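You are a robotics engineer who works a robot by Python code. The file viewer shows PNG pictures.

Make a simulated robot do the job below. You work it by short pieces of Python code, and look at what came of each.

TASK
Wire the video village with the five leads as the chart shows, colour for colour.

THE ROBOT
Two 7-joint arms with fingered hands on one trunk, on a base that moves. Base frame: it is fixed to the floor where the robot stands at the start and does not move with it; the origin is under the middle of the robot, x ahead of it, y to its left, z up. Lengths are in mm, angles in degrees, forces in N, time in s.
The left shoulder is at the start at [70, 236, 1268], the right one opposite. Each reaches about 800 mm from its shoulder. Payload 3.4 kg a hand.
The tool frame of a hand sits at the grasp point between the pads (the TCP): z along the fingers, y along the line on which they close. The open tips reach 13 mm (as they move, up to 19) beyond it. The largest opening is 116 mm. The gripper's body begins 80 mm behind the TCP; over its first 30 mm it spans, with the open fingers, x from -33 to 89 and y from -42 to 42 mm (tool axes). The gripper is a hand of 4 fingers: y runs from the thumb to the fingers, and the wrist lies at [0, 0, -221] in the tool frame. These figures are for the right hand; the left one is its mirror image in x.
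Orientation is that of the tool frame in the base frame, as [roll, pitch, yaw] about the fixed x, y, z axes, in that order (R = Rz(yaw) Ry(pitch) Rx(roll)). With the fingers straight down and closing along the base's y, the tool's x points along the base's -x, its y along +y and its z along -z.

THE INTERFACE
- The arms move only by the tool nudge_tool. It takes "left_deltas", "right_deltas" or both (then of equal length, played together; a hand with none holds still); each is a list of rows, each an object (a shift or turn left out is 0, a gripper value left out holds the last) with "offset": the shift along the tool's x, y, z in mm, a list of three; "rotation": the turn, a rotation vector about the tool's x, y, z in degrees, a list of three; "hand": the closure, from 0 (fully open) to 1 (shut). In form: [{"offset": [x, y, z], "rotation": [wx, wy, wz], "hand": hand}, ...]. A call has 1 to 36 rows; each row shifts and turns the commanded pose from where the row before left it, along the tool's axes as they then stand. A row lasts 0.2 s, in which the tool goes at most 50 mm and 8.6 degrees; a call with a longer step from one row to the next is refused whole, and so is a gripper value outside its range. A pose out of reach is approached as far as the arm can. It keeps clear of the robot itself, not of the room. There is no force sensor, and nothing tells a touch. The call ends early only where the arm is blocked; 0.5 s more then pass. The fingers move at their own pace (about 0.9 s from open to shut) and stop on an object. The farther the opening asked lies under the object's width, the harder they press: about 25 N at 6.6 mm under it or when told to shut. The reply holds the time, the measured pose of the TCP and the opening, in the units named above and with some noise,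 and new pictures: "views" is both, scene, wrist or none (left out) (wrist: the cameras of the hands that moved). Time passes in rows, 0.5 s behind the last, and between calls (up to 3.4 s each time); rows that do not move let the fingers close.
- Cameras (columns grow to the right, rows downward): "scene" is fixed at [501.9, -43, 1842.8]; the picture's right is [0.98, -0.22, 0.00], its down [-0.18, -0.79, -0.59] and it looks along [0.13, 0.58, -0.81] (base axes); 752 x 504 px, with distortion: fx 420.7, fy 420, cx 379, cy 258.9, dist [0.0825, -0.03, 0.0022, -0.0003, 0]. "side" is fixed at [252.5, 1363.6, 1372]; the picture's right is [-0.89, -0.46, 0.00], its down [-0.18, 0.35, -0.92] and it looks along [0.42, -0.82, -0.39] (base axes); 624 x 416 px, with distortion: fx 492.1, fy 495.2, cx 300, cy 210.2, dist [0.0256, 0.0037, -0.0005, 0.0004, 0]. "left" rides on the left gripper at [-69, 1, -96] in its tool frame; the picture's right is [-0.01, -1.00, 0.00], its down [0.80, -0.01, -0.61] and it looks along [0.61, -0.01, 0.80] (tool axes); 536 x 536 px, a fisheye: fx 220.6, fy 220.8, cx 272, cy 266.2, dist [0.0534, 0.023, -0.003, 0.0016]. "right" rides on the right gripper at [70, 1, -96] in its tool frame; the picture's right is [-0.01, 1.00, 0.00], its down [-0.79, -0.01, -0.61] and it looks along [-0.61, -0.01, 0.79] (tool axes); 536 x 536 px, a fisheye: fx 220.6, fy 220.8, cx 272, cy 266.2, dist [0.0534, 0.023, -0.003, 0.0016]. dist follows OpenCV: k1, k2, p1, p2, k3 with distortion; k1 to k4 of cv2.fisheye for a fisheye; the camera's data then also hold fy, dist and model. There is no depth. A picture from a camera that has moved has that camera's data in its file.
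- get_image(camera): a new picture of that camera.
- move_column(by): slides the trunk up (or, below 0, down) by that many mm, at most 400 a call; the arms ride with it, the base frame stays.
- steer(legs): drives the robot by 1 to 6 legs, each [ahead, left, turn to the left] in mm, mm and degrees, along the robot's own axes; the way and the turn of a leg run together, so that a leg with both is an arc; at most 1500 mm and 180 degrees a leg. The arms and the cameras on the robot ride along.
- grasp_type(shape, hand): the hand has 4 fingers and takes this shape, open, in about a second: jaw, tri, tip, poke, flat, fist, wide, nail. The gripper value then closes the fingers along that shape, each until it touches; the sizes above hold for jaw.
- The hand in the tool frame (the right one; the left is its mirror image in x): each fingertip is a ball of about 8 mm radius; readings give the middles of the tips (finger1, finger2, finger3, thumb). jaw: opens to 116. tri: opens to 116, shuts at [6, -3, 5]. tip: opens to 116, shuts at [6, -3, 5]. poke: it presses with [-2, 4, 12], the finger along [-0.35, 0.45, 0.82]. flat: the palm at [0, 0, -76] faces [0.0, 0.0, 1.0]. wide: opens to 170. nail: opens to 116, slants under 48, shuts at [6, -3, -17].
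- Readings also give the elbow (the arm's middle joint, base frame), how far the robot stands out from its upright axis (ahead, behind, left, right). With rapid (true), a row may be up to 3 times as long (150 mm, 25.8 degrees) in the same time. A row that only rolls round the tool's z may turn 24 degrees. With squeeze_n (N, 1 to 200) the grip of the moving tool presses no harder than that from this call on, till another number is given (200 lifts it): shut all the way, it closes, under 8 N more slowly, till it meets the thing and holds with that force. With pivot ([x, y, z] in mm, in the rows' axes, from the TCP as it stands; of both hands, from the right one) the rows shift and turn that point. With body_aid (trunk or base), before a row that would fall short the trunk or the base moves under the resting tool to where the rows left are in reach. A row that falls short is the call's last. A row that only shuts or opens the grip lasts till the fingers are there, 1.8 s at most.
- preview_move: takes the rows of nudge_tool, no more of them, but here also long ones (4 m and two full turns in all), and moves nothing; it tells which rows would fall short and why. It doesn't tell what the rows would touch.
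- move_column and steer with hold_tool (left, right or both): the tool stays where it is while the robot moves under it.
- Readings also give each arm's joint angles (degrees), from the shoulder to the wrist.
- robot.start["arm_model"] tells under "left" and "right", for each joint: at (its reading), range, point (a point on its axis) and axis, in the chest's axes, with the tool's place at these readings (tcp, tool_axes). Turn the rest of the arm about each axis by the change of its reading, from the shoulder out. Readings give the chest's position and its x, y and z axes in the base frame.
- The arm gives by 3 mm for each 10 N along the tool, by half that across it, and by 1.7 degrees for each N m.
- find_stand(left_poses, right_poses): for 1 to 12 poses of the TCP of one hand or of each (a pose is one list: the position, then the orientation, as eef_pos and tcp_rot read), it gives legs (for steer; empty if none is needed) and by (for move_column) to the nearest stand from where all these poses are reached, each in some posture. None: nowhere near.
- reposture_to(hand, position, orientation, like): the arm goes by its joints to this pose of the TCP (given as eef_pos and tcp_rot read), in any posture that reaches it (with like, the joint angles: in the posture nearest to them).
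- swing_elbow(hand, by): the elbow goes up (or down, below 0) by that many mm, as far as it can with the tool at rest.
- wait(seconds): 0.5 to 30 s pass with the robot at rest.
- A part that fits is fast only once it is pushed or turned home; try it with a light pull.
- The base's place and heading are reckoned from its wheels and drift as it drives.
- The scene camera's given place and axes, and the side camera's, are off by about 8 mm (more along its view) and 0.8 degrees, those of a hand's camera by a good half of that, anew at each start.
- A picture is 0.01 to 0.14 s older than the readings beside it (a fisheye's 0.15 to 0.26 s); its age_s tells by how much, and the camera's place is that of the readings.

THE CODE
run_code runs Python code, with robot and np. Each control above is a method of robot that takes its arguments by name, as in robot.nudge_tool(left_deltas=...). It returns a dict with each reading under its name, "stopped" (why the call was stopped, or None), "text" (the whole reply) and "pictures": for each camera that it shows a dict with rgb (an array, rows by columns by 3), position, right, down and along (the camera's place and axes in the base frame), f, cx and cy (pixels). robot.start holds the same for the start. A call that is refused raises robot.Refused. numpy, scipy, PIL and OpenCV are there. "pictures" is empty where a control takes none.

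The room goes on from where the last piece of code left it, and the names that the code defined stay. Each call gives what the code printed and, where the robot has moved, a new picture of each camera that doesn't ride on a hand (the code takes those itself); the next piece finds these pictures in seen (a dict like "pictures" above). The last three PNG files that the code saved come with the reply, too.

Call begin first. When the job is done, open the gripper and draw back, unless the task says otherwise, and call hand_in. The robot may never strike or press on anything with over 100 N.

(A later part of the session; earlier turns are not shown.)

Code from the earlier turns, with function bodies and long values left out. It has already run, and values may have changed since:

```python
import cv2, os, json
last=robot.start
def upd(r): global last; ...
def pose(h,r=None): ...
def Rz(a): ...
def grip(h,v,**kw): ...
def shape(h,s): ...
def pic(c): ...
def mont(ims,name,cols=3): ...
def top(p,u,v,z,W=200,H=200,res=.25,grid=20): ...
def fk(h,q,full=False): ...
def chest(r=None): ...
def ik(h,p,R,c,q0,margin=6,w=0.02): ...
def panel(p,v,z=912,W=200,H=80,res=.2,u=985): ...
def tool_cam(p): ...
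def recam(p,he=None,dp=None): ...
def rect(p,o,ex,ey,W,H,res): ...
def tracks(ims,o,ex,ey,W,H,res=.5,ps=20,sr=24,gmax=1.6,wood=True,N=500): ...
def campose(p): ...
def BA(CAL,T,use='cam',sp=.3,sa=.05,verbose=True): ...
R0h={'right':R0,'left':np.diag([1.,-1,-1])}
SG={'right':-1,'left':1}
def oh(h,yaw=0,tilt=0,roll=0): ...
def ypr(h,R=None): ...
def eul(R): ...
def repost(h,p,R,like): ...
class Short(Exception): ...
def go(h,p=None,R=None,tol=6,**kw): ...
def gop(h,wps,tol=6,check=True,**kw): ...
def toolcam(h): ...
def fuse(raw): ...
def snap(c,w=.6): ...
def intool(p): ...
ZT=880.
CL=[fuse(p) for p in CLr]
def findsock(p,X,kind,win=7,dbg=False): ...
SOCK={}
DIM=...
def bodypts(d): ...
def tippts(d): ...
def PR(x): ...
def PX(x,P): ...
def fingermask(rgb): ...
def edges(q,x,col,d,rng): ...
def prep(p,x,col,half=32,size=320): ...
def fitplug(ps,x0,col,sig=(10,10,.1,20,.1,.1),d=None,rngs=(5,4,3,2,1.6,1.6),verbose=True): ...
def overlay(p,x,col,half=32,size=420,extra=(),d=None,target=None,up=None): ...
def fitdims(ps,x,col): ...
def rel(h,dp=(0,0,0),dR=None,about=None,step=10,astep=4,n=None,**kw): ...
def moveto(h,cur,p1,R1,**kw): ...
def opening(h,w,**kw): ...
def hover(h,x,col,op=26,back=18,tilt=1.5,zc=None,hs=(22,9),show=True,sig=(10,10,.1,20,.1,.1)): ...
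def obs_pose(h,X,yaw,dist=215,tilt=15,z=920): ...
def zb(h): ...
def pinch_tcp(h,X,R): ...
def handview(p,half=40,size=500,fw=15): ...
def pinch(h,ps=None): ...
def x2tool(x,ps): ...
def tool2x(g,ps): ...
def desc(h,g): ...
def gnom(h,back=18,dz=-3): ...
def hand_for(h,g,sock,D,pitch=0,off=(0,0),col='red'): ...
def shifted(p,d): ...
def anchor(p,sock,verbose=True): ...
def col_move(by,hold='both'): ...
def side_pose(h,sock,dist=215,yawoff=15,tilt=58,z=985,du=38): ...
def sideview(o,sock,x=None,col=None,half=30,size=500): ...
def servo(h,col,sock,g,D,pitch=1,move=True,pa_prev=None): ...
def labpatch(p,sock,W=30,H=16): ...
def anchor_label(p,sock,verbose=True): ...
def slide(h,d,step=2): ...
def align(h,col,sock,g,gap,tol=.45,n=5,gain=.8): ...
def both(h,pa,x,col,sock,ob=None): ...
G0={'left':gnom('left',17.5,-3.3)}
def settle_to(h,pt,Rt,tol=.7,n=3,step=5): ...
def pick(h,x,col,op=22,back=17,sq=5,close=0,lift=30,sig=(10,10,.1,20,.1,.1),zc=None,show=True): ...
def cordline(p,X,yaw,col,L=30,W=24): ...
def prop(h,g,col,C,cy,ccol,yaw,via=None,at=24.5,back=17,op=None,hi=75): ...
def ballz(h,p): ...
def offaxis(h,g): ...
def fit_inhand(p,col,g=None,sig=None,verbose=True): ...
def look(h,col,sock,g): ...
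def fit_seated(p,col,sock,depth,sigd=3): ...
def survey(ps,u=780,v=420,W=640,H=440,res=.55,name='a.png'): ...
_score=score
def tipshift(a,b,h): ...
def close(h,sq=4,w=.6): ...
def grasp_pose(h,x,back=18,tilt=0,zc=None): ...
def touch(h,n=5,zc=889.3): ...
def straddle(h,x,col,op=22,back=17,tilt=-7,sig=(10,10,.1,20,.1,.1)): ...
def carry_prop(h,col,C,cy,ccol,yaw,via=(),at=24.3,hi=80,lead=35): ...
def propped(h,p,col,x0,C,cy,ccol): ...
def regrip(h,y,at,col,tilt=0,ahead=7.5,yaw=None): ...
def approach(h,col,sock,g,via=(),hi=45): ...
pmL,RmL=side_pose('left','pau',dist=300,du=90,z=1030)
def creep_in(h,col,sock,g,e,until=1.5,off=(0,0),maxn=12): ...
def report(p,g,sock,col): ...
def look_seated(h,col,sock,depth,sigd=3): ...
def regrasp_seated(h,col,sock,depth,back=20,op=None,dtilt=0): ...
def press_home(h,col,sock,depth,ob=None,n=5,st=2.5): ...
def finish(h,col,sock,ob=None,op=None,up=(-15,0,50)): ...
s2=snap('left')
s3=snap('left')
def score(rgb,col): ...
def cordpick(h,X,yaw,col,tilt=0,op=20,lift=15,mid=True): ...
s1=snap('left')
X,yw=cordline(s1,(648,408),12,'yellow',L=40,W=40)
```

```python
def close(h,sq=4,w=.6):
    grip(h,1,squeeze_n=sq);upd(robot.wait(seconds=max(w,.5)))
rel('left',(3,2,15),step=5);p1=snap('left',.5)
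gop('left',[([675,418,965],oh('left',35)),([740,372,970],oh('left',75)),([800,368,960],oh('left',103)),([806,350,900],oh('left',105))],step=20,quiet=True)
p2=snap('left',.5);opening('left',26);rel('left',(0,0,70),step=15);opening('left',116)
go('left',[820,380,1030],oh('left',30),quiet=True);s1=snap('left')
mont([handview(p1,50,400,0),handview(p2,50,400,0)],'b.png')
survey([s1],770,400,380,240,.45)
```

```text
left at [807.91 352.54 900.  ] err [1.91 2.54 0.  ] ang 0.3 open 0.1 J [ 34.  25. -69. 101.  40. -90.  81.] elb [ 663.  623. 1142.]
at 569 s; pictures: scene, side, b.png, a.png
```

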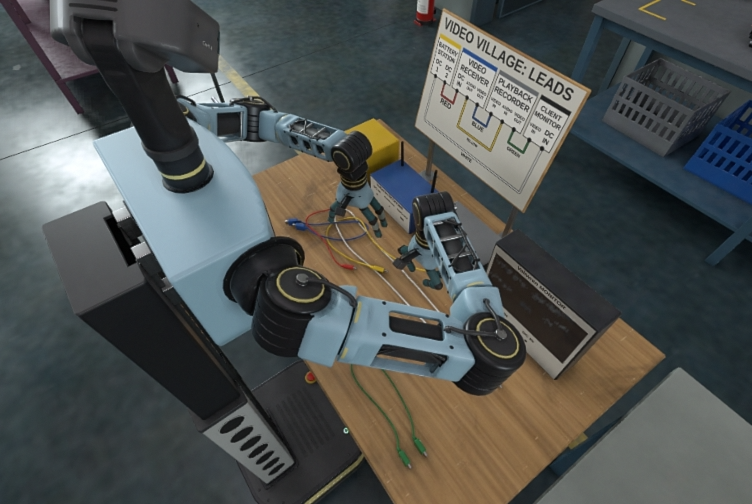

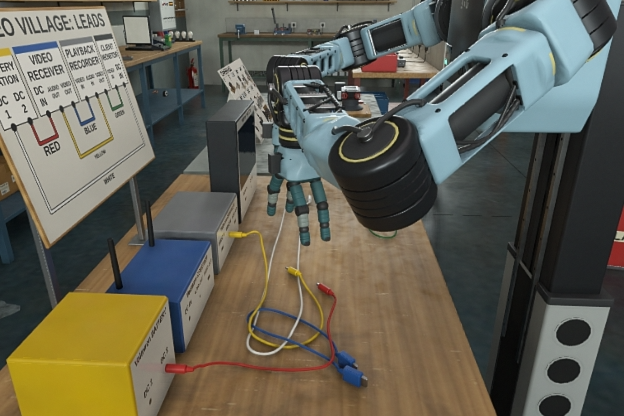

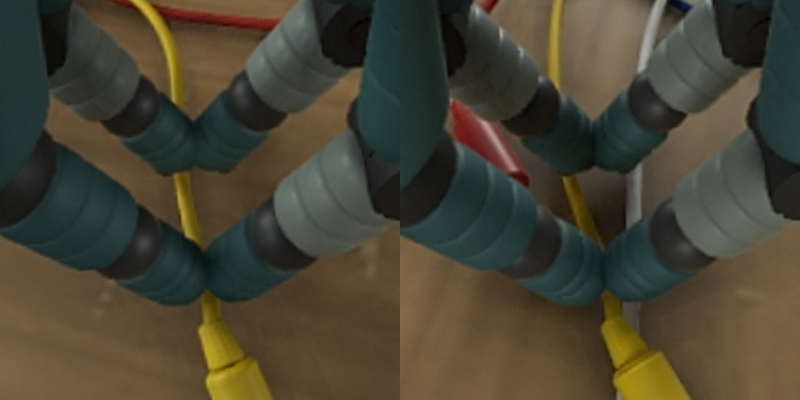

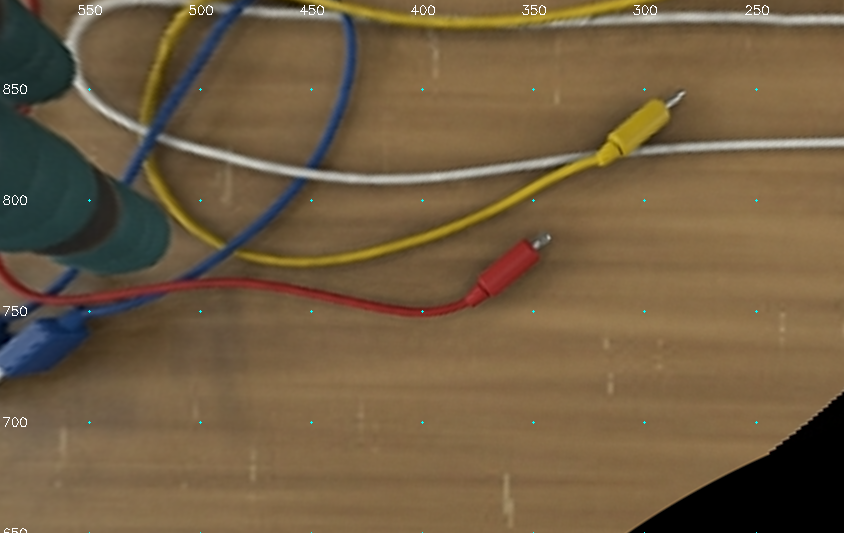

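```python
shape('left','nail');opening('left',60)
go('left',[775,385,945],oh('left',-45,-7),quiet=True);s1=snap('left')
x=fitplug([s1],[778,352,886,-50,0,0],'red')
C,cy=cordline(s1,(777,422),100,'yellow',L=24,W=30)
def straddle(h,x,col,op=22,back=17,tilt=-7,sig=(10,10,.1,20,.1,.1)):
    x,p,pg,Rg=hover(h,x,col,op=op,back=back,tilt=tilt,zc=891.3,hs=(22,5),show=False,sig=sig)
    moveto(h,p['pose'],pg,Rg,step=3);p=touch(h,zc=889.6)
    p=shifted(p,np.array([0,0,889.4-ballz(h,p)]))
    x=fitplug([p],x,col,sig=sig,rngs=(6,5,4,3,2,1.6));g=x2tool(x,p['pose']);G0[h]=(g[0]*[1,0,1],g[1]);print('  pinch in plug frame',offaxis(h,g))
    mont([overlay(p,x,col,40,500)],'b.png')
    return x,p
x,p=straddle('left',x,'red',op=20)
```

```text
red fit [777.92 350.58 885.98 -49.69  -0.    -0.  ] n [67] rms 0.13 mean 0.07
  cord [776.84 421.97 882.2 ] yaw 103.4 w 4.7 ok 96 sd 0.11
red fit [778.77 350.6  885.99 -50.28  -0.    -0.  ] n [47] rms 0.09 mean -0.03
  to grasp [  0.21  -0.81 -23.05] ypr [-49.7   -6.73   0.06]
red fit [780.44 352.16 885.97 -42.25  -0.    -0.  ] n [32] rms 0.44 mean 0.17
  to grasp [-0.92 -1.21 -3.85] ypr [-50.16  -6.73  -0.03]
  touch [891.7 889.4 889.2]
red fit [777.09 348.52 885.97 -50.65   0.01  -0.  ] n [47] rms 0.24 mean 0.02
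  pinch in plug frame [-17.37   1.15   3.43]
at 583 s; pictures: scene, side, b.png
```

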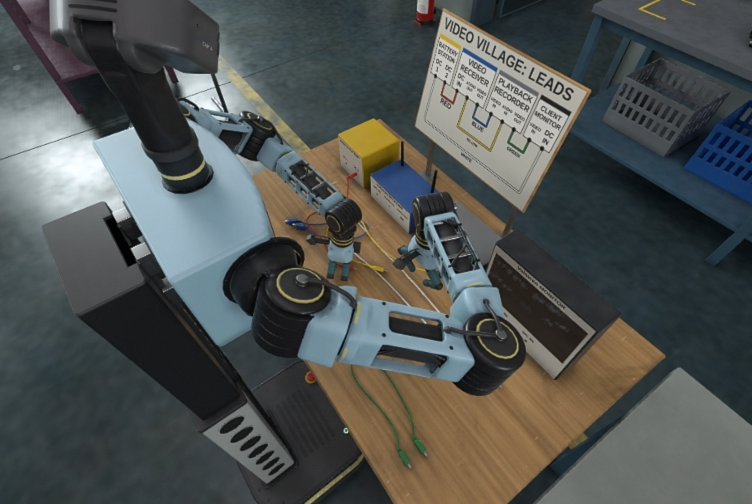

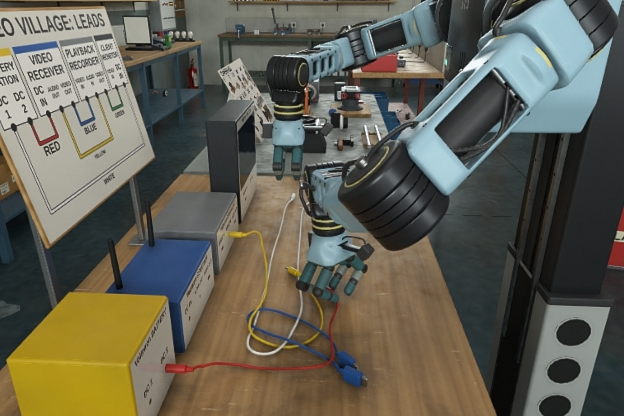

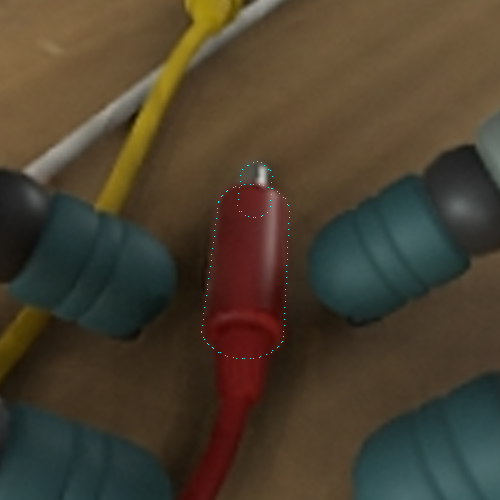

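```python
def set_down(h,col,p,g,cs,C,R,at=24.3,op=None):
    ax=R@R0h[h].T[:,0] if False else Rz(ypr(h,R)[0])[:,0]
    if cs: C=C+ax*np.mean([(c-C)@ax for c in cs])
    y=tool2x(g,p['pose']);d=ax*((C-y[:3])@ax+at);d[2]=ZT+4.4+DIM[col]['h']/2+.6-PX(y,(-at,0,0))[2];print('  set down by',d)
    rel(h,d*[1,1,0]);rel(h,d*[0,0,1],step=3)
    opening(h,op or DIM[col]['w']+6);p2=snap(h,.5)
    y0=y.copy();y0[:2]+=d[:2];y0[2]=ZT+DIM[col]['h']/2+.5;y0[4]=-8
    y2=fitplug([p2],y0,col,sig=(5,5,1.5,10,6,.1));at2=(y2[:3]-C)@ax;print('  cord %.1f behind the face'%at2)
    mont([overlay(p,y,col,32,450),overlay(p2,y2,col,32,450,extra=[C])],'a.png');return y2,at2,C
G0['left']=(G0['left'][0],oh('left',0,-7).T@np.eye(3))
rel('left',(0,0,1.2));opening('left',3,squeeze_n=4);upd(robot.wait(seconds=.6))
p,g,cs,target,Rp=carry_prop('left','red',C,cy,'yellow',10,hi=15)
y,at,Cm=set_down('left','red',p,g,cs,C,Rp)
```

```text
cord [781.21 408.62 882.2 ] yaw 105.0 w 5.5 ok 56 sd 0.07
  cord [774.66 435.84 882.2 ] yaw 100.6 w 5.6 ok 56 sd 0.07
  set down by [ 3.74  0.89 -4.82]
red fit [808.52 426.5  886.66  14.29   3.42   0.1 ] n [37] rms 0.20 mean 0.02
  cord 30.7 behind the face
at 592 s; pictures: scene, side, a.png
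```

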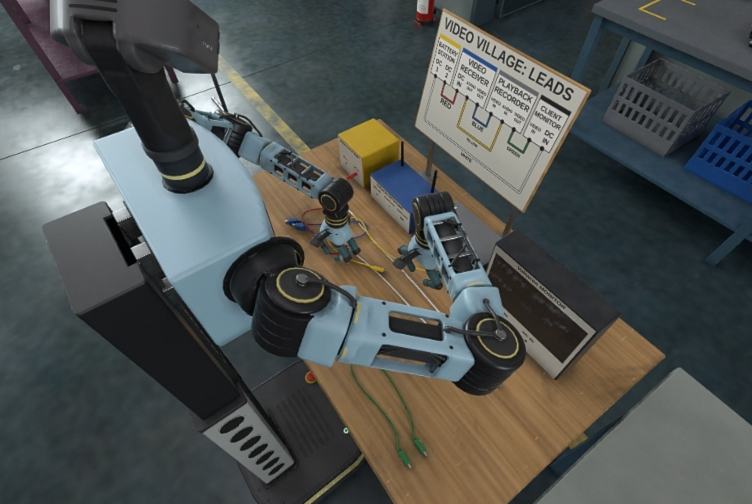

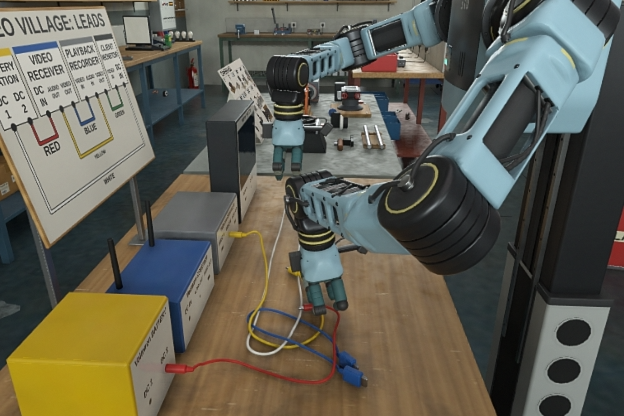

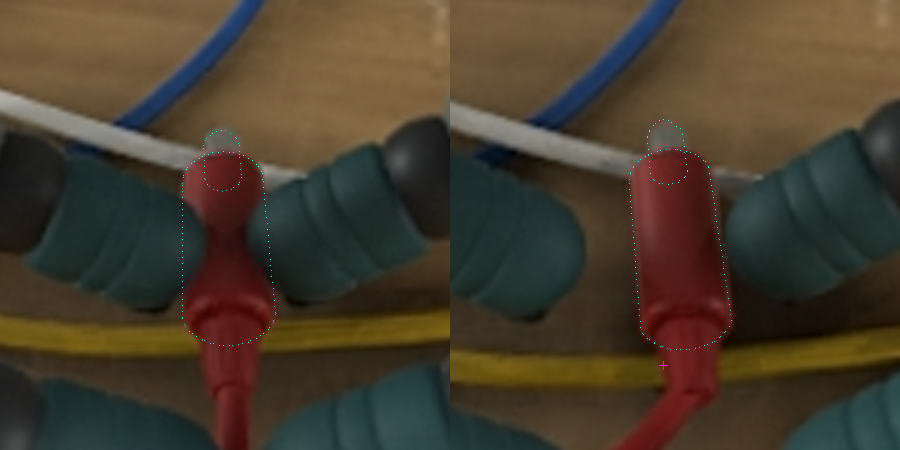

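```python
opening('left',20)
y[2]=887.5;y[0]-=1;y[4]=0
p=regrip('left',y,25,'red',tilt=-4)
y=fitplug([p],y,'red',sig=(5,5,.5,10,3,.1));Cm=np.mean([cordline(p,Cm+Rz(103)[:,0]*s*13,103,'yellow',L=8,W=16)[0] for s in(-1,1)],0)
ax=Rz(13)[:,0];at=(y[:3]-Cm)@ax;print('at',at,offaxis('left',x2tool(y,p['pose'])))
rel('left',(0,0,1));opening('left',3,squeeze_n=5);upd(robot.wait(seconds=.5))
rel('left',(0,0,7),step=7);rel('left',-ax*(at-24));rel('left',(0,0,-3));opening('left',18);p2=snap('left',.5)
y0=y.copy();y0[:2]-=ax[:2]*(at-24);y0[2]=887.5;y0[4]=-6
y2=fitplug([p2],y0,'red',sig=(5,5,.7,10,6,.1));Cm=np.mean([cordline(p2,Cm+Rz(103)[:,0]*s*13,103,'yellow',L=8,W=16)[0] for s in(-1,1)],0);at2=(y2[:3]-Cm)@ax;print(at2)
mont([overlay(p,y,'red',32,450),overlay(p2,y2,'red',32,450,extra=[Cm])],'a.png')
```

```text
touch [892.2 889.6 889.8]
red fit [806.35 425.65 887.7   11.14   1.88   0.1 ] n [46] rms 0.18 mean 0.02
  cord [778.95 409.13 882.2 ] yaw 108.0 w 5.6 ok 32 sd 0.07
  cord [773.18 434.48 882.2 ] yaw 98.2 w 5.1 ok 32 sd 0.04
at 30.37450438270806 [-16.86   0.22   2.16]
red fit [802.81 424.01 886.97   8.82  -1.84   0.1 ] n [52] rms 0.30 mean 0.06
  cord [778.85 409.1  882.2 ] yaw 107.9 w 5.4 ok 32 sd 0.04
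  cord [773.01 434.44 882.2 ] yaw 97.1 w 5.5 ok 32 sd 0.05
26.700750113493402
at 604 s; pictures: scene, side, a.png
```

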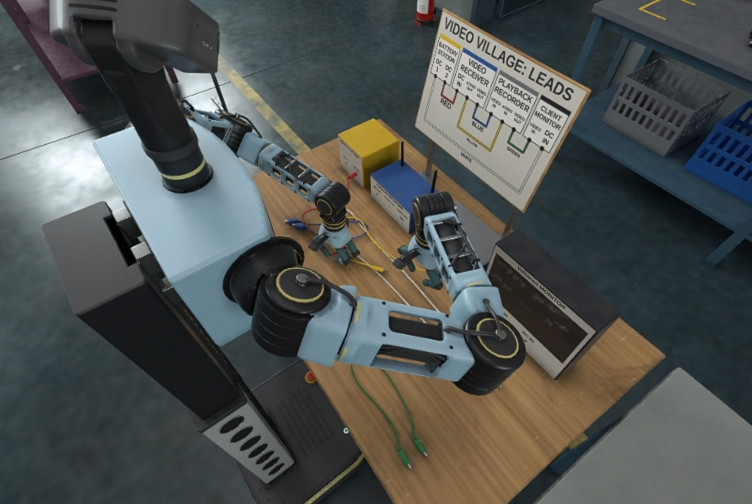

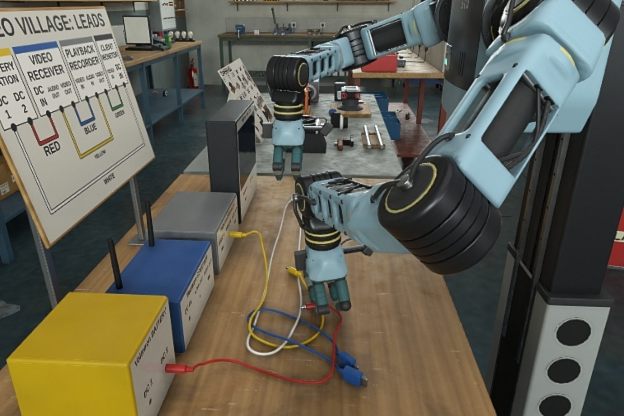

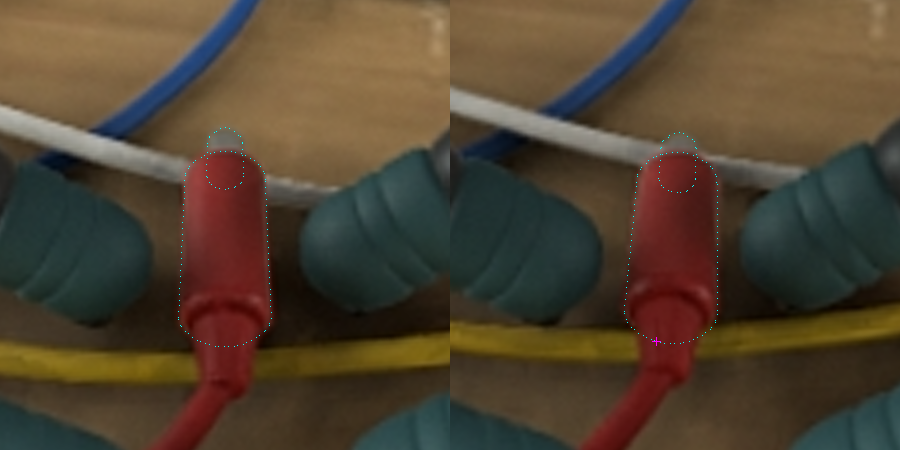

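```python
opening('left',20)
y=y2.copy();y[2]=888.1;y[0]-=1.3;y[4]=-5
p=regrip('left',y,25.2,'red',tilt=0)
y3=fitplug([p],y,'red',sig=(5,5,.15,10,1,.1));g=x2tool(y3,p['pose']);G0['left']=(g[0]*[1,0,1],g[1]);print(offaxis('left',g))
rel('left',(0,0,1.2));opening('left',3.5,squeeze_n=6);upd(robot.wait(seconds=.6))
rel('left',(0,0,24),step=8);p=snap('left',.5);g=fit_inhand(p,'red',verbose=True);G0['left']=g
g,pa,x,e=approach('left','red','rdc',g,via=[(pose('left')[0]+[0,10,60],None)],hi=60)
shape('right','jaw');opening('right',25)
po,Ro=side_pose('right','rdc');pm,Rm=side_pose('right','rdc',dist=290,du=90,z=1030)
both('left',pa,x,'red','rdc')
gop('right',[(pm,Rm),(po,Ro)],step=35)
g,pa,x,e=look('left','red','rdc',g)
both('left',pa,x,'red','rdc','right')
```

```text
touch [891.4 890.1]
red fit [801.26 420.16 887.06  -1.94  -5.46   0.1 ] n [49] rms 0.47 mean 0.29
[-18.26   1.3    0.5 ]
  in hand: pinch at [-18.46   0.49   0.67] yaw -4.7 pitch -5.9 roll 0.3 n 35 rms 0.24
left at [905.72 511.46 904.3 ] err [ 3.63 -0.47  2.5 ] ang 0.3 open 3.0 J [ 48.  48. -76.  96.  56. -71. -36.] elb [ 671.  711. 1220.]
  tip [-26.4  -0.2   4.2] ypr 0.9 2.4 0.4 pinch [-20.1   0.2   0.6]
  tip [-19.1   0.4   0.9] ypr -0.2 0.6 0.3 pinch [-20.3   0.1   0.6]
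right at [894.9  396.85 938.  ] err [-0.15  1.59  0.59] ang 0.6 open 24.2 J [  64.   21. -112.   82.  -16.    3.  -99.] elb [ 742.  -15. 1229.]
  tip [-17.8   0.9   0.4] ypr 0.7 0.9 0.2 pinch [-21.    0.4   0.6]
at 629 s; pictures: scene, side, a.png
```

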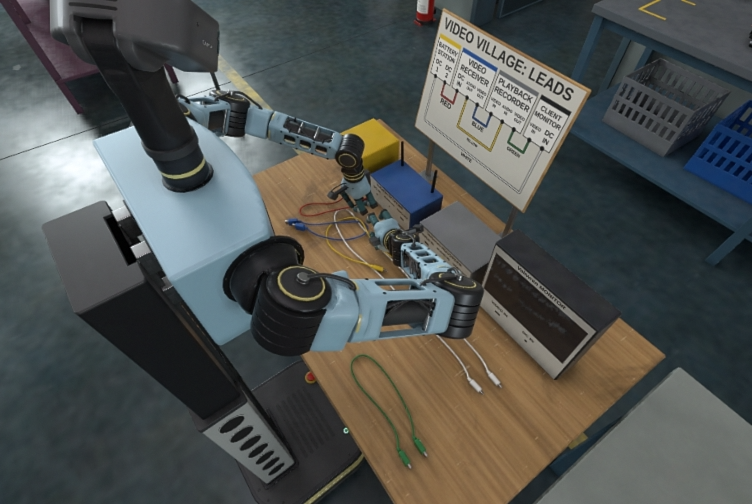

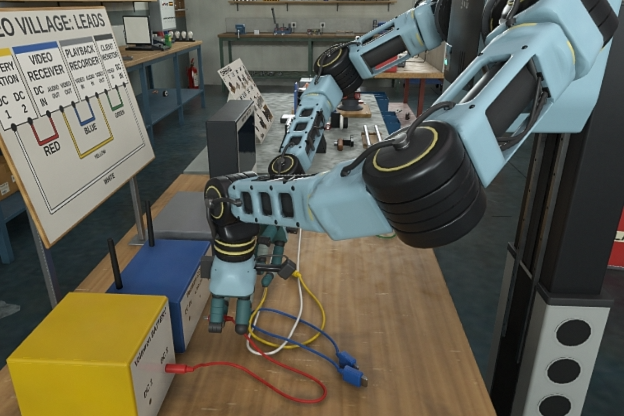

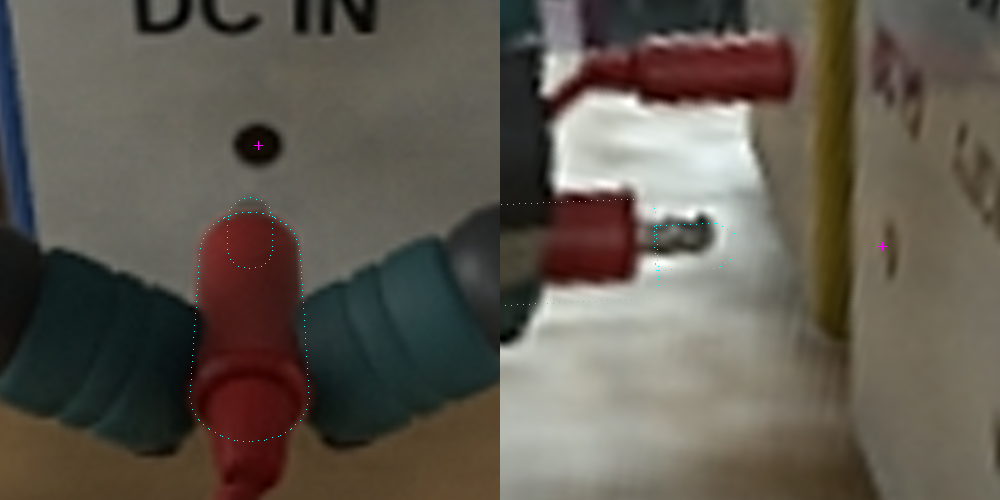

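```python
def correct(h,g,pa,d):
    g=(g[0]+pa['pose'][1].T@np.array(d,float),g[1]);G0[h]=g;return g
g=correct('left',g,pa,(-2.8,0,1.85))
x,e=report(pa,g,'rdc','red')
g,pa,x,e=creep_in('left','red','rdc',g,e,until=-4.5)
both('left',pa,x,'red','rdc','right')
```

```text
tip [-20.6   0.9   2.3] ypr 0.7 0.9 0.2 pinch [-18.3   0.4  -1.3]
  tip [-14.4  -0.4  -2.5] ypr 0.7 -0.9 0.2 pinch [-19.1   0.4  -1.1]
  tip [-9.8 -1.2 -0.6] ypr 0.9 -1.1 0.2 pinch [-19.1   0.4  -1.1]
  tip [-6.9 -0.  -0.5] ypr 1.0 -0.8 0.2 pinch [-19.    0.4  -1.1]
  tip [-4.2 -0.   0.4] ypr 1.5 -1.2 0.2 pinch [-19.2   0.5  -1.1]
at 634 s; pictures: scene, side, a.png
```

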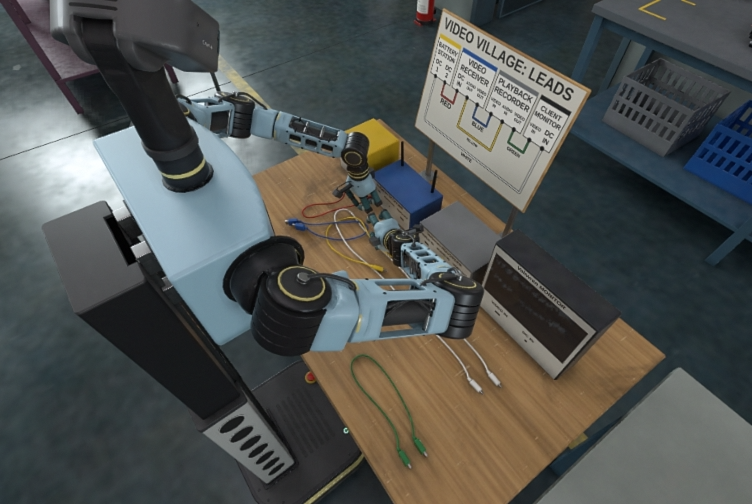

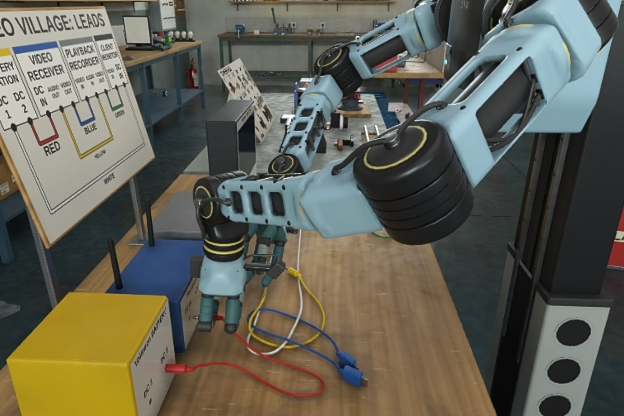

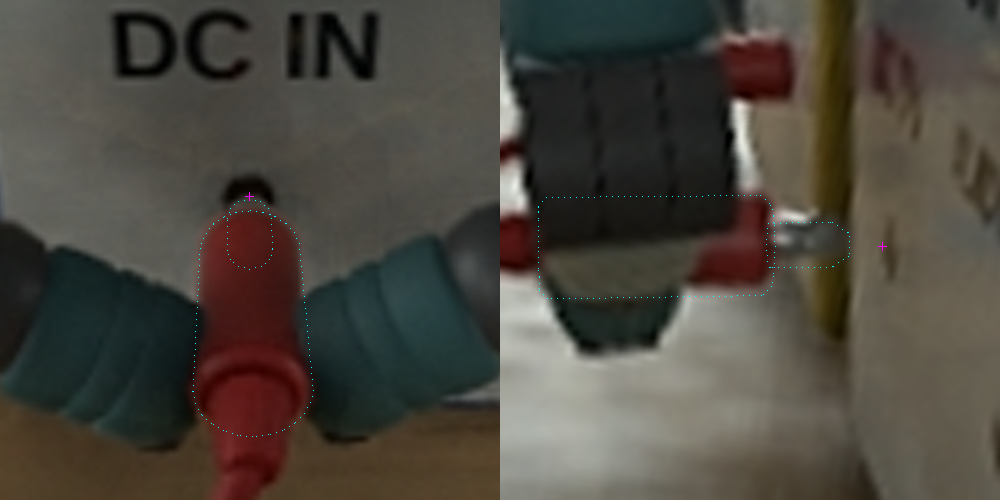

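```python
g=correct('left',g,pa,(-1.4,0,1.1));x,e=report(pa,g,'rdc','red')
g,pa,x,e=creep_in('left','red','rdc',g,e,until=-1.5)
ims=[sideview(snap('right',0),'rdc',x,'red',size=400)]
def enter(h,col,sock,g,e,target,ob=None,n=5,st=2.5):
    ims=[];f0=offaxis(h,g)[0]
    for i in range(n):
        slide(h,(st,*np.clip(-e[1:]*.5,-.7,.7)),step=2.5);e0=e[0];g,pa,x,e=look(h,col,sock,g)
        if ob: ims.append(sideview(snap(ob,0),sock,size=400))
        if e[0]>target or offaxis(h,g)[0]>f0+1.5: break
    return g,pa,x,e,ims
g,pa,x,e,im2=enter('left','red','rdc',g,e,4.8,'right')
mont(ims+im2[-2:]+[overlay(pa,x,'red',30,400,extra=[SOCK['rdc']])],'a.png',4)
```

```text
tip [-5.6 -0.1  1.5] ypr 1.5 -1.2 0.2 pinch [-17.7   0.5  -2.2]
  tip [-3.4 -0.2 -0.2] ypr 0.7 -2.1 0.2 pinch [-18.    0.3  -1.9]
  tip [-0.4  1.6  0.3] ypr 1.1 -1.2 0.2 pinch [-18.    0.3  -1.9]
  tip [ 0.9  0.2 -0.7] ypr 0.5 -1.4 0.4 pinch [-17.9   0.4  -1.9]
  tip [ 3.5  0.2 -1. ] ypr 0.5 -2.0 0.4 pinch [-18.1   0.3  -1.9]
  tip [ 4.9  0.3 -1.1] ypr 1.0 -2.6 0.3 pinch [-18.1   0.2  -1.9]
at 641 s; pictures: scene, side, a.png
```

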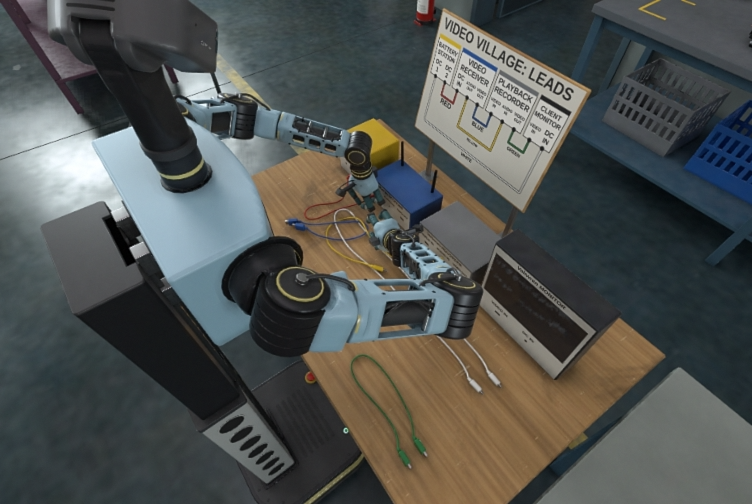

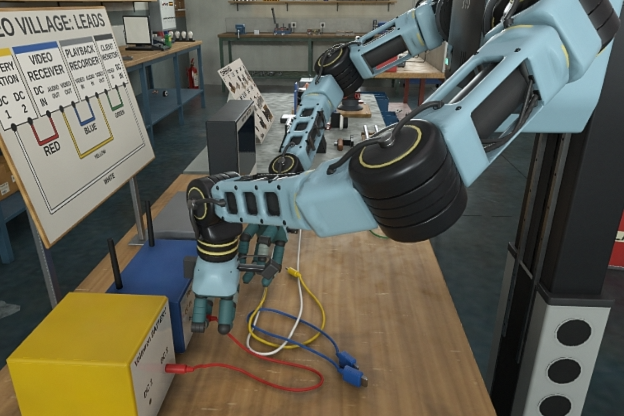

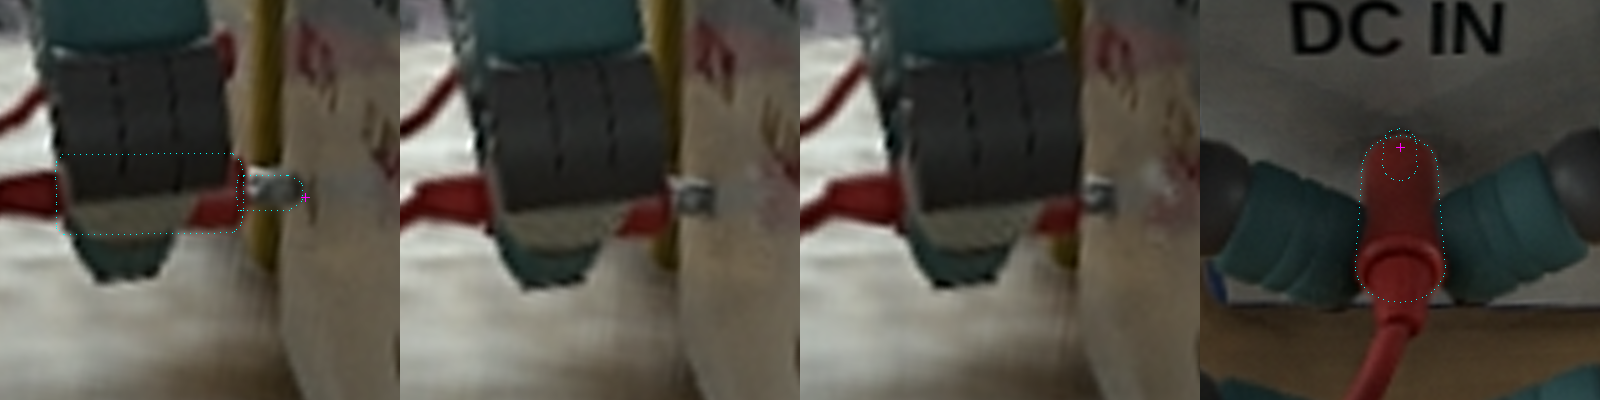

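```python
slide('left',(1.5,0,0));slide('left',(-1,0,0))
pa,y=regrasp_seated('left','red','rdc',5.6,dtilt=4)
grip('left',1,squeeze_n=30);upd(robot.wait(seconds=.5))
gap=press_home('left','red','rdc',5.6,'right',n=6)
```

```text
seated: gap 3.6 side -0.0/0.6 yaw 0.8 pitch -5.9 n 42 rms 0.16
  pinch from face -16.3, from socket axis [-20.    0.9  -0.2]
  seated: gap 3.4 side -0.2/0.7 yaw 0.7 pitch -3.1 n 42 rms 0.22
  pinch from face -21.2, from socket axis [-24.7  -0.6   0.3]
  seated: gap 4.6 side 0.4/0.3 yaw 2.3 pitch -4.9 n 24 rms 0.20
  pinch from face -19.9, from socket axis [-24.5  -1.3  -0.3]
  seated: gap 3.3 side -0.1/0.1 yaw 6.0 pitch 0.4 n 22 rms 0.21
  pinch from face -20.3, from socket axis [-23.6  -1.2  -0.5]
  seated: gap 3.8 side 0.3/0.2 yaw 1.3 pitch -6.5 n 22 rms 0.22
  pinch from face -18.0, from socket axis [-21.8  -0.9  -0.8]
  seated: gap -0.6 side 0.0/0.0 yaw 0.3 pitch 4.2 n 30 rms 0.43
  pinch from face -20.0, from socket axis [-19.3  -0.9  -0.8]
at 653 s; pictures: scene, side, a.png
```

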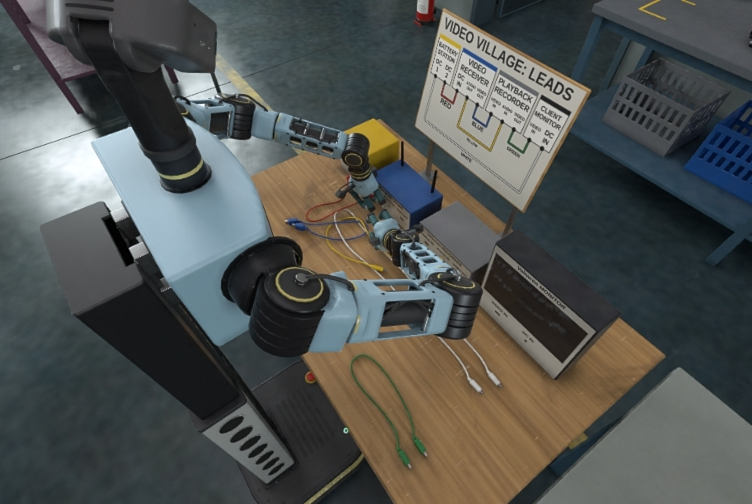

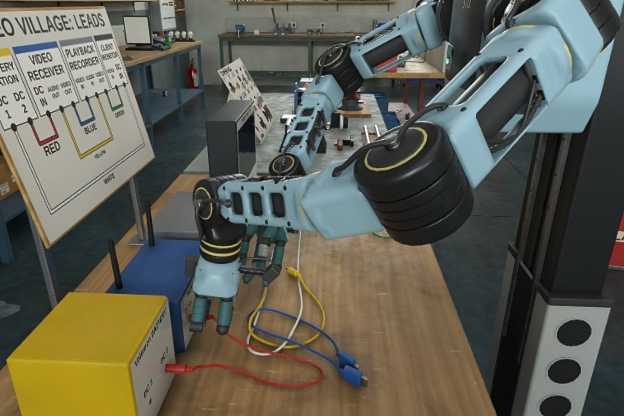

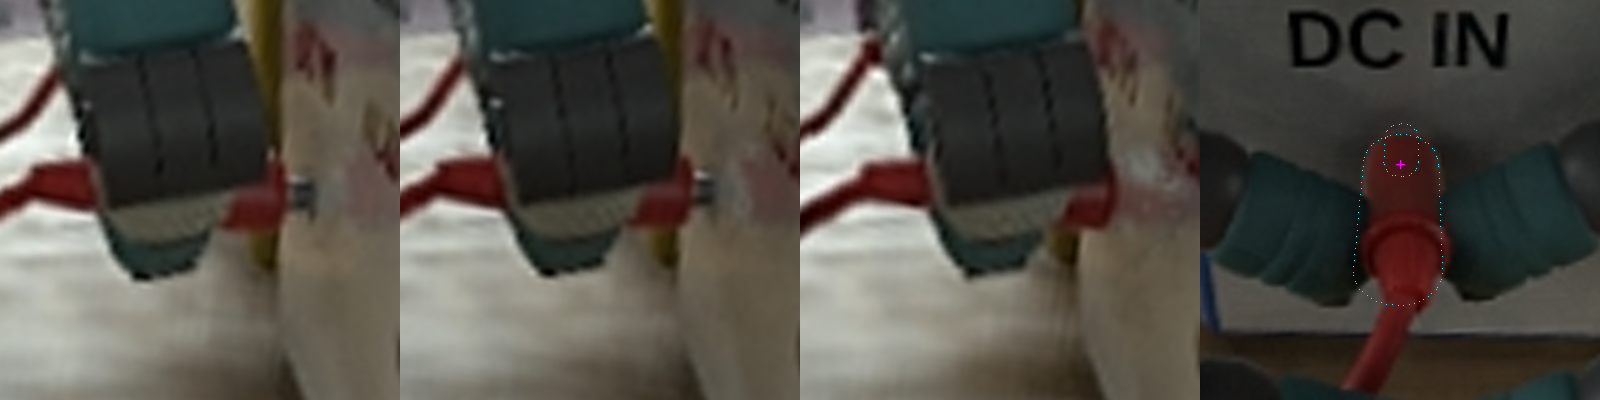

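```python
finish('left','red','rdc','right');os.replace('a.png','b.png')
gop('right',[(pm,Rm),([830,180,1020],oh('right',0))],step=35,quiet=True)
gop('left',[([860,520,1030],oh('left',0))],quiet=True)
opening('left',116);s1=snap('left')
go('left',[780,620,990],oh('left',0),quiet=True);s2=snap('left')
go('left',[880,400,1040],oh('left',0),quiet=True);s3=snap('left')
survey([s1,s2,s3],810,480,460,320,.45)
```

```text
seated: gap -1.2 side 0.3/0.1 yaw -1.0 pitch 12.3 n 32 rms 0.43
  pinch from face -20.3, from socket axis [-19.1  -1.4  -1.3]
right at [ 832.37  178.1  1021.6 ] err [ 2.37 -1.9   1.6 ] ang 0.3 open 24.2 J [ 60.  41. -78. 116.  66. -92. -18.] elb [ 706. -100. 1246.]
left at [ 860.84  521.23 1032.9 ] err [0.84 1.23 2.9 ] ang 0.6 open 32.1 J [ 55.  58. -68. 115.  70. -90. -36.] elb [ 656.  745. 1268.]
left at [778.31 619.05 986.8 ] err [-1.69 -0.95 -3.2 ] ang 0.2 open 115.9 J [ 42.  84. -70. 126.  69. -71. -45.] elb [ 558.  797. 1320.]
left at [ 881.65  403.51 1042.  ] err [1.65 3.51 2.  ] ang 0.1 open 115.9 J [ 60.  36. -71. 105.  67. -96. -25.] elb [ 724.  665. 1242.]
at 674 s; pictures: scene, side, b.png, a.png
```

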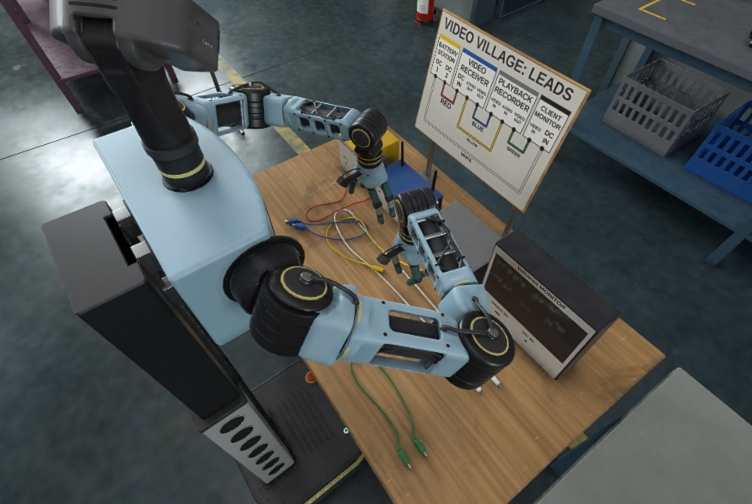

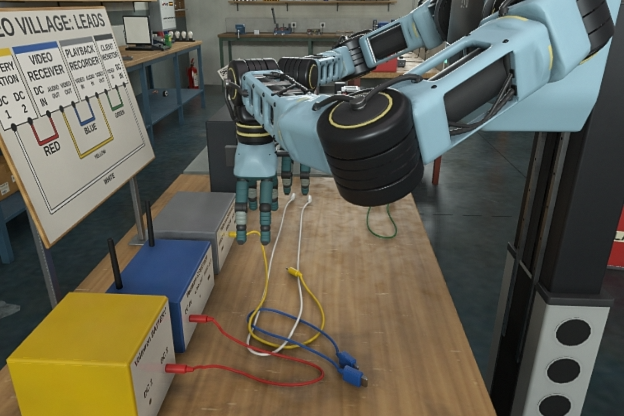

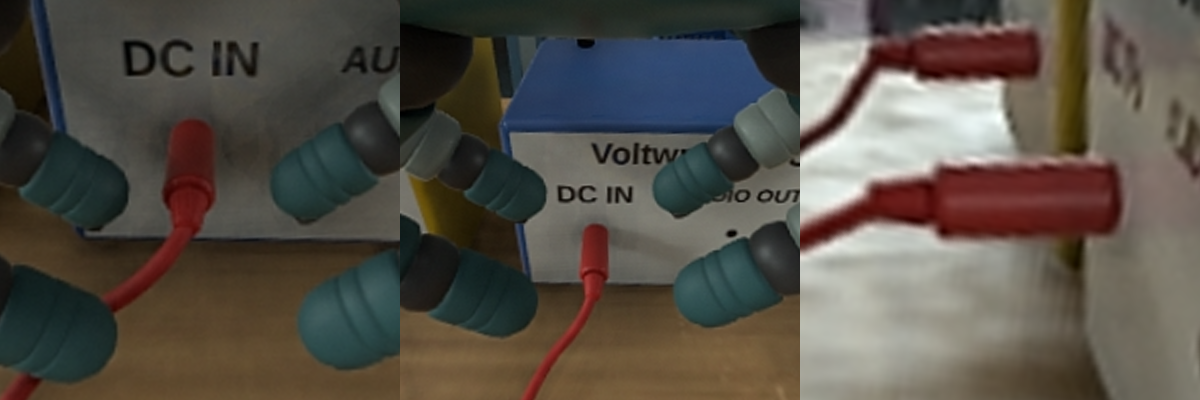

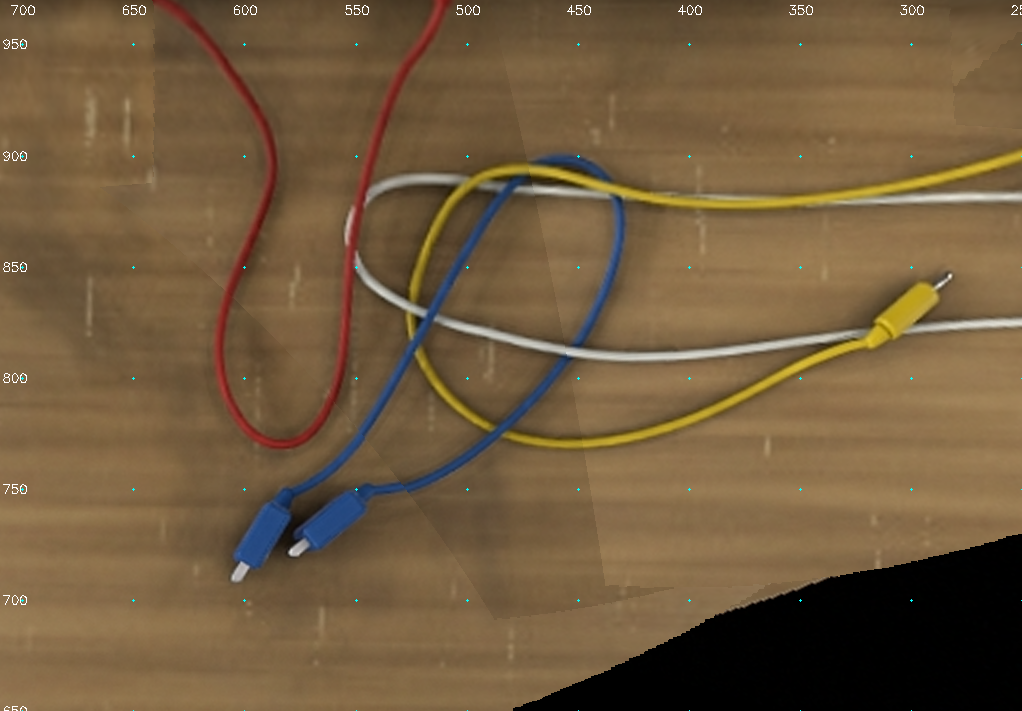

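```python
def cordpick(h,X,yaw,col,pair='both',op=20,lift=15,lean=12,zc=ZT+2.2):
    if last[h+'_shape']!='jaw': shape(h,'jaw')
    opening(h,op);tilt={'both':0,'front':-lean,'rear':lean}[pair];xo={'both':0,'front':19,'rear':-19}[pair]*SG[h]
    def tp(X,yaw,z):
        R=oh(h,yaw,tilt);return np.array([X[0],X[1],z])-R@np.array([xo,0,4.8]),R
    t,R=tp(X,yaw,915);gop(h,[(t+[0,0,45],R),(t,R)],quiet=True)
    p=snap(h,.5);X,yaw=cordline(p,X,yaw,col,L=40 if pair=='both' else 16,W=24)
    t,R=tp(X,yaw,889.3+(.5 if pair!='both' else 0));moveto(h,p['pose'],t+[0,0,3],R,step=6);p=snap(h,.5);moveto(h,p['pose'],t-[0,0,.8],R,step=3);p0=snap(h,.5)
    print('  over contact %.1f'%(p0['pose'][0][2]-t[2]))
    close(h,8,.5);rel(h,(0,0,lift),step=5);p1=snap(h,.5)
    mont([handview(p0,50,400,0),handview(p1,50,400,0)],'b.png')
d,xs=fitdims([CL[3],CL[4],CL[5],CL[15],CL[16]],[692,567,890,150,0,90],'blue') if False else (None,None)
cordpick('left',(751,524),-78,'blue',pair='rear')
```

```text
left at [750.47 503.58 922.8 ] err [-4.19 -3.22 -0.85] ang 0.4 open 19.1 J [  43.   72.  -86.  127.   56.  -56. -107.] elb [ 592.  782. 1272.]
  cord [752.45 524.31 882.2 ] yaw -73.6 w 4.2 ok 64 sd 0.12
  over contact -0.7
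at 688 s; pictures: scene, side, b.png
```

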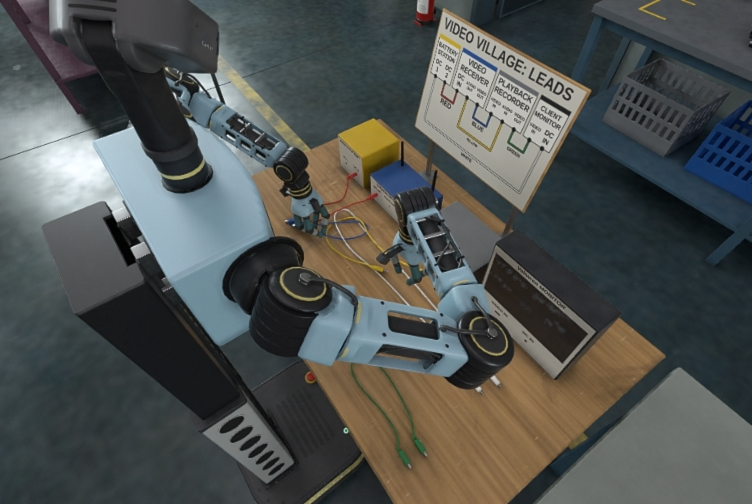

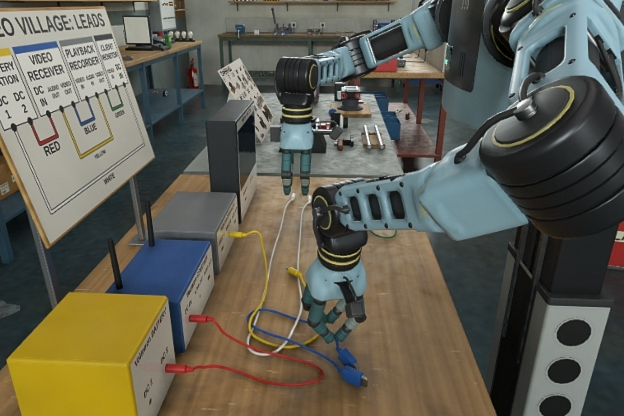

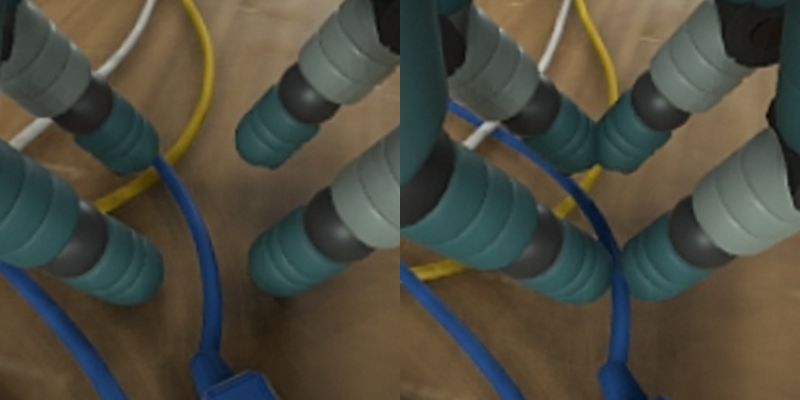

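```python
def rp(h,X,yaw,tilt=12):
    R=oh(h,yaw,tilt);return np.array(X,float)-R@np.array([-19*SG[h],0,4.8]),R
gop('left',[rp('left',[745,515,935],-65),rp('left',[725,485,950],-30),rp('left',[712,430,950],10),rp('left',[722,385,940],38),rp('left',[712,368,897],42)],step=18,quiet=True)
p2=snap('left',.5);opening('left',26);rel('left',(0,0,60),step=15);opening('left',116)
go('left',[760,400,1000],oh('left',20),quiet=True);s1=snap('left')
mont([top(s1,720,390,886,240,240,.4,40),handview(p2,60,600,-20)],'a.png')
```

```text
at 699 s; pictures: scene, side, a.png
```

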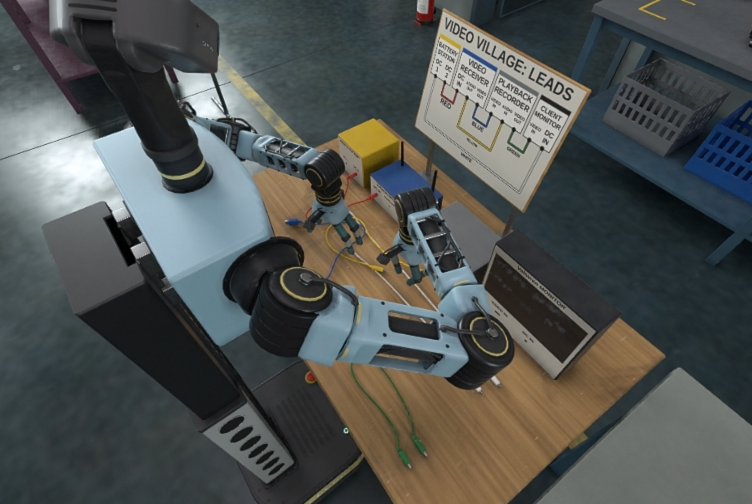

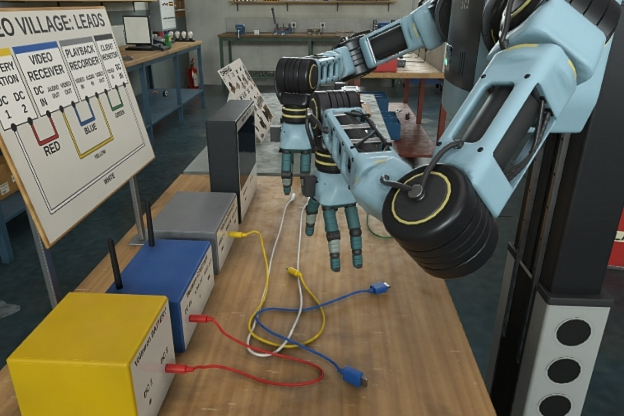

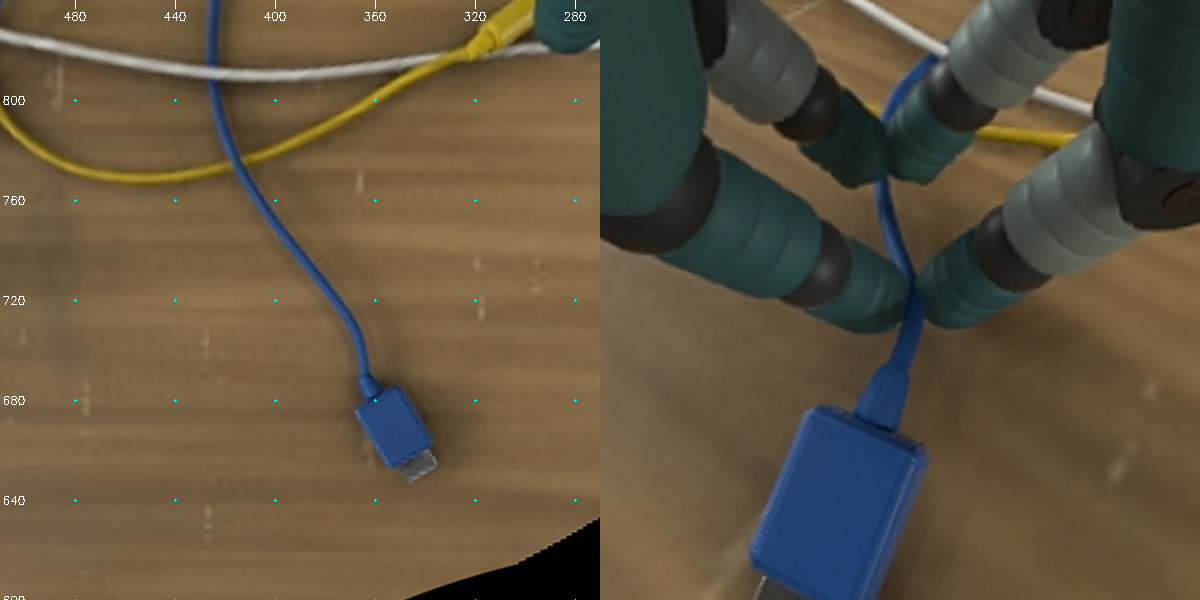

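```python
gop('left',[([820,560,1030],oh('left',0))],quiet=True)
shape('right','nail');opening('right',80)
gop('right',[([730,300,980],oh('right',-70)),([690,365,935],oh('right',-148,-7))])
p=snap('right')
d,xs=fitdims([p,s1],[656,345,885.5,-148,0,0],'blue')
d2,xs2=fitdims([CL[3],CL[4],CL[5],CL[15]],[717,601,890,150,0,90],'blue')
mont([overlay(p,xs[0],'blue',32,450,d=d),overlay(s1,xs[1],'blue',32,450,d=d),overlay(CL[3],xs2[0],'blue',32,450,d=d2)],'a.png')
```

```text
right at [688.29 364.1  933.9 ] err [-1.71 -0.9  -1.1 ] ang 0.1 open 80.7 J [  21.    7.  -77.  109.   17. -102.  140.] elb [ 616.   56. 1095.]
blue {'L': np.float64(27.36), 'w': np.float64(21.0), 'h': np.float64(11.96)} 0.2324502941591618 [ 658.69  345.96  885.65 -148.94   -0.02   -0.  ]
blue {'L': np.float64(27.4), 'w': np.float64(20.96), 'h': np.float64(11.3)} 0.17728017097379564 [715.86 600.26 890.02 145.93   0.01  89.79]
at 709 s; pictures: scene, side, a.png
```

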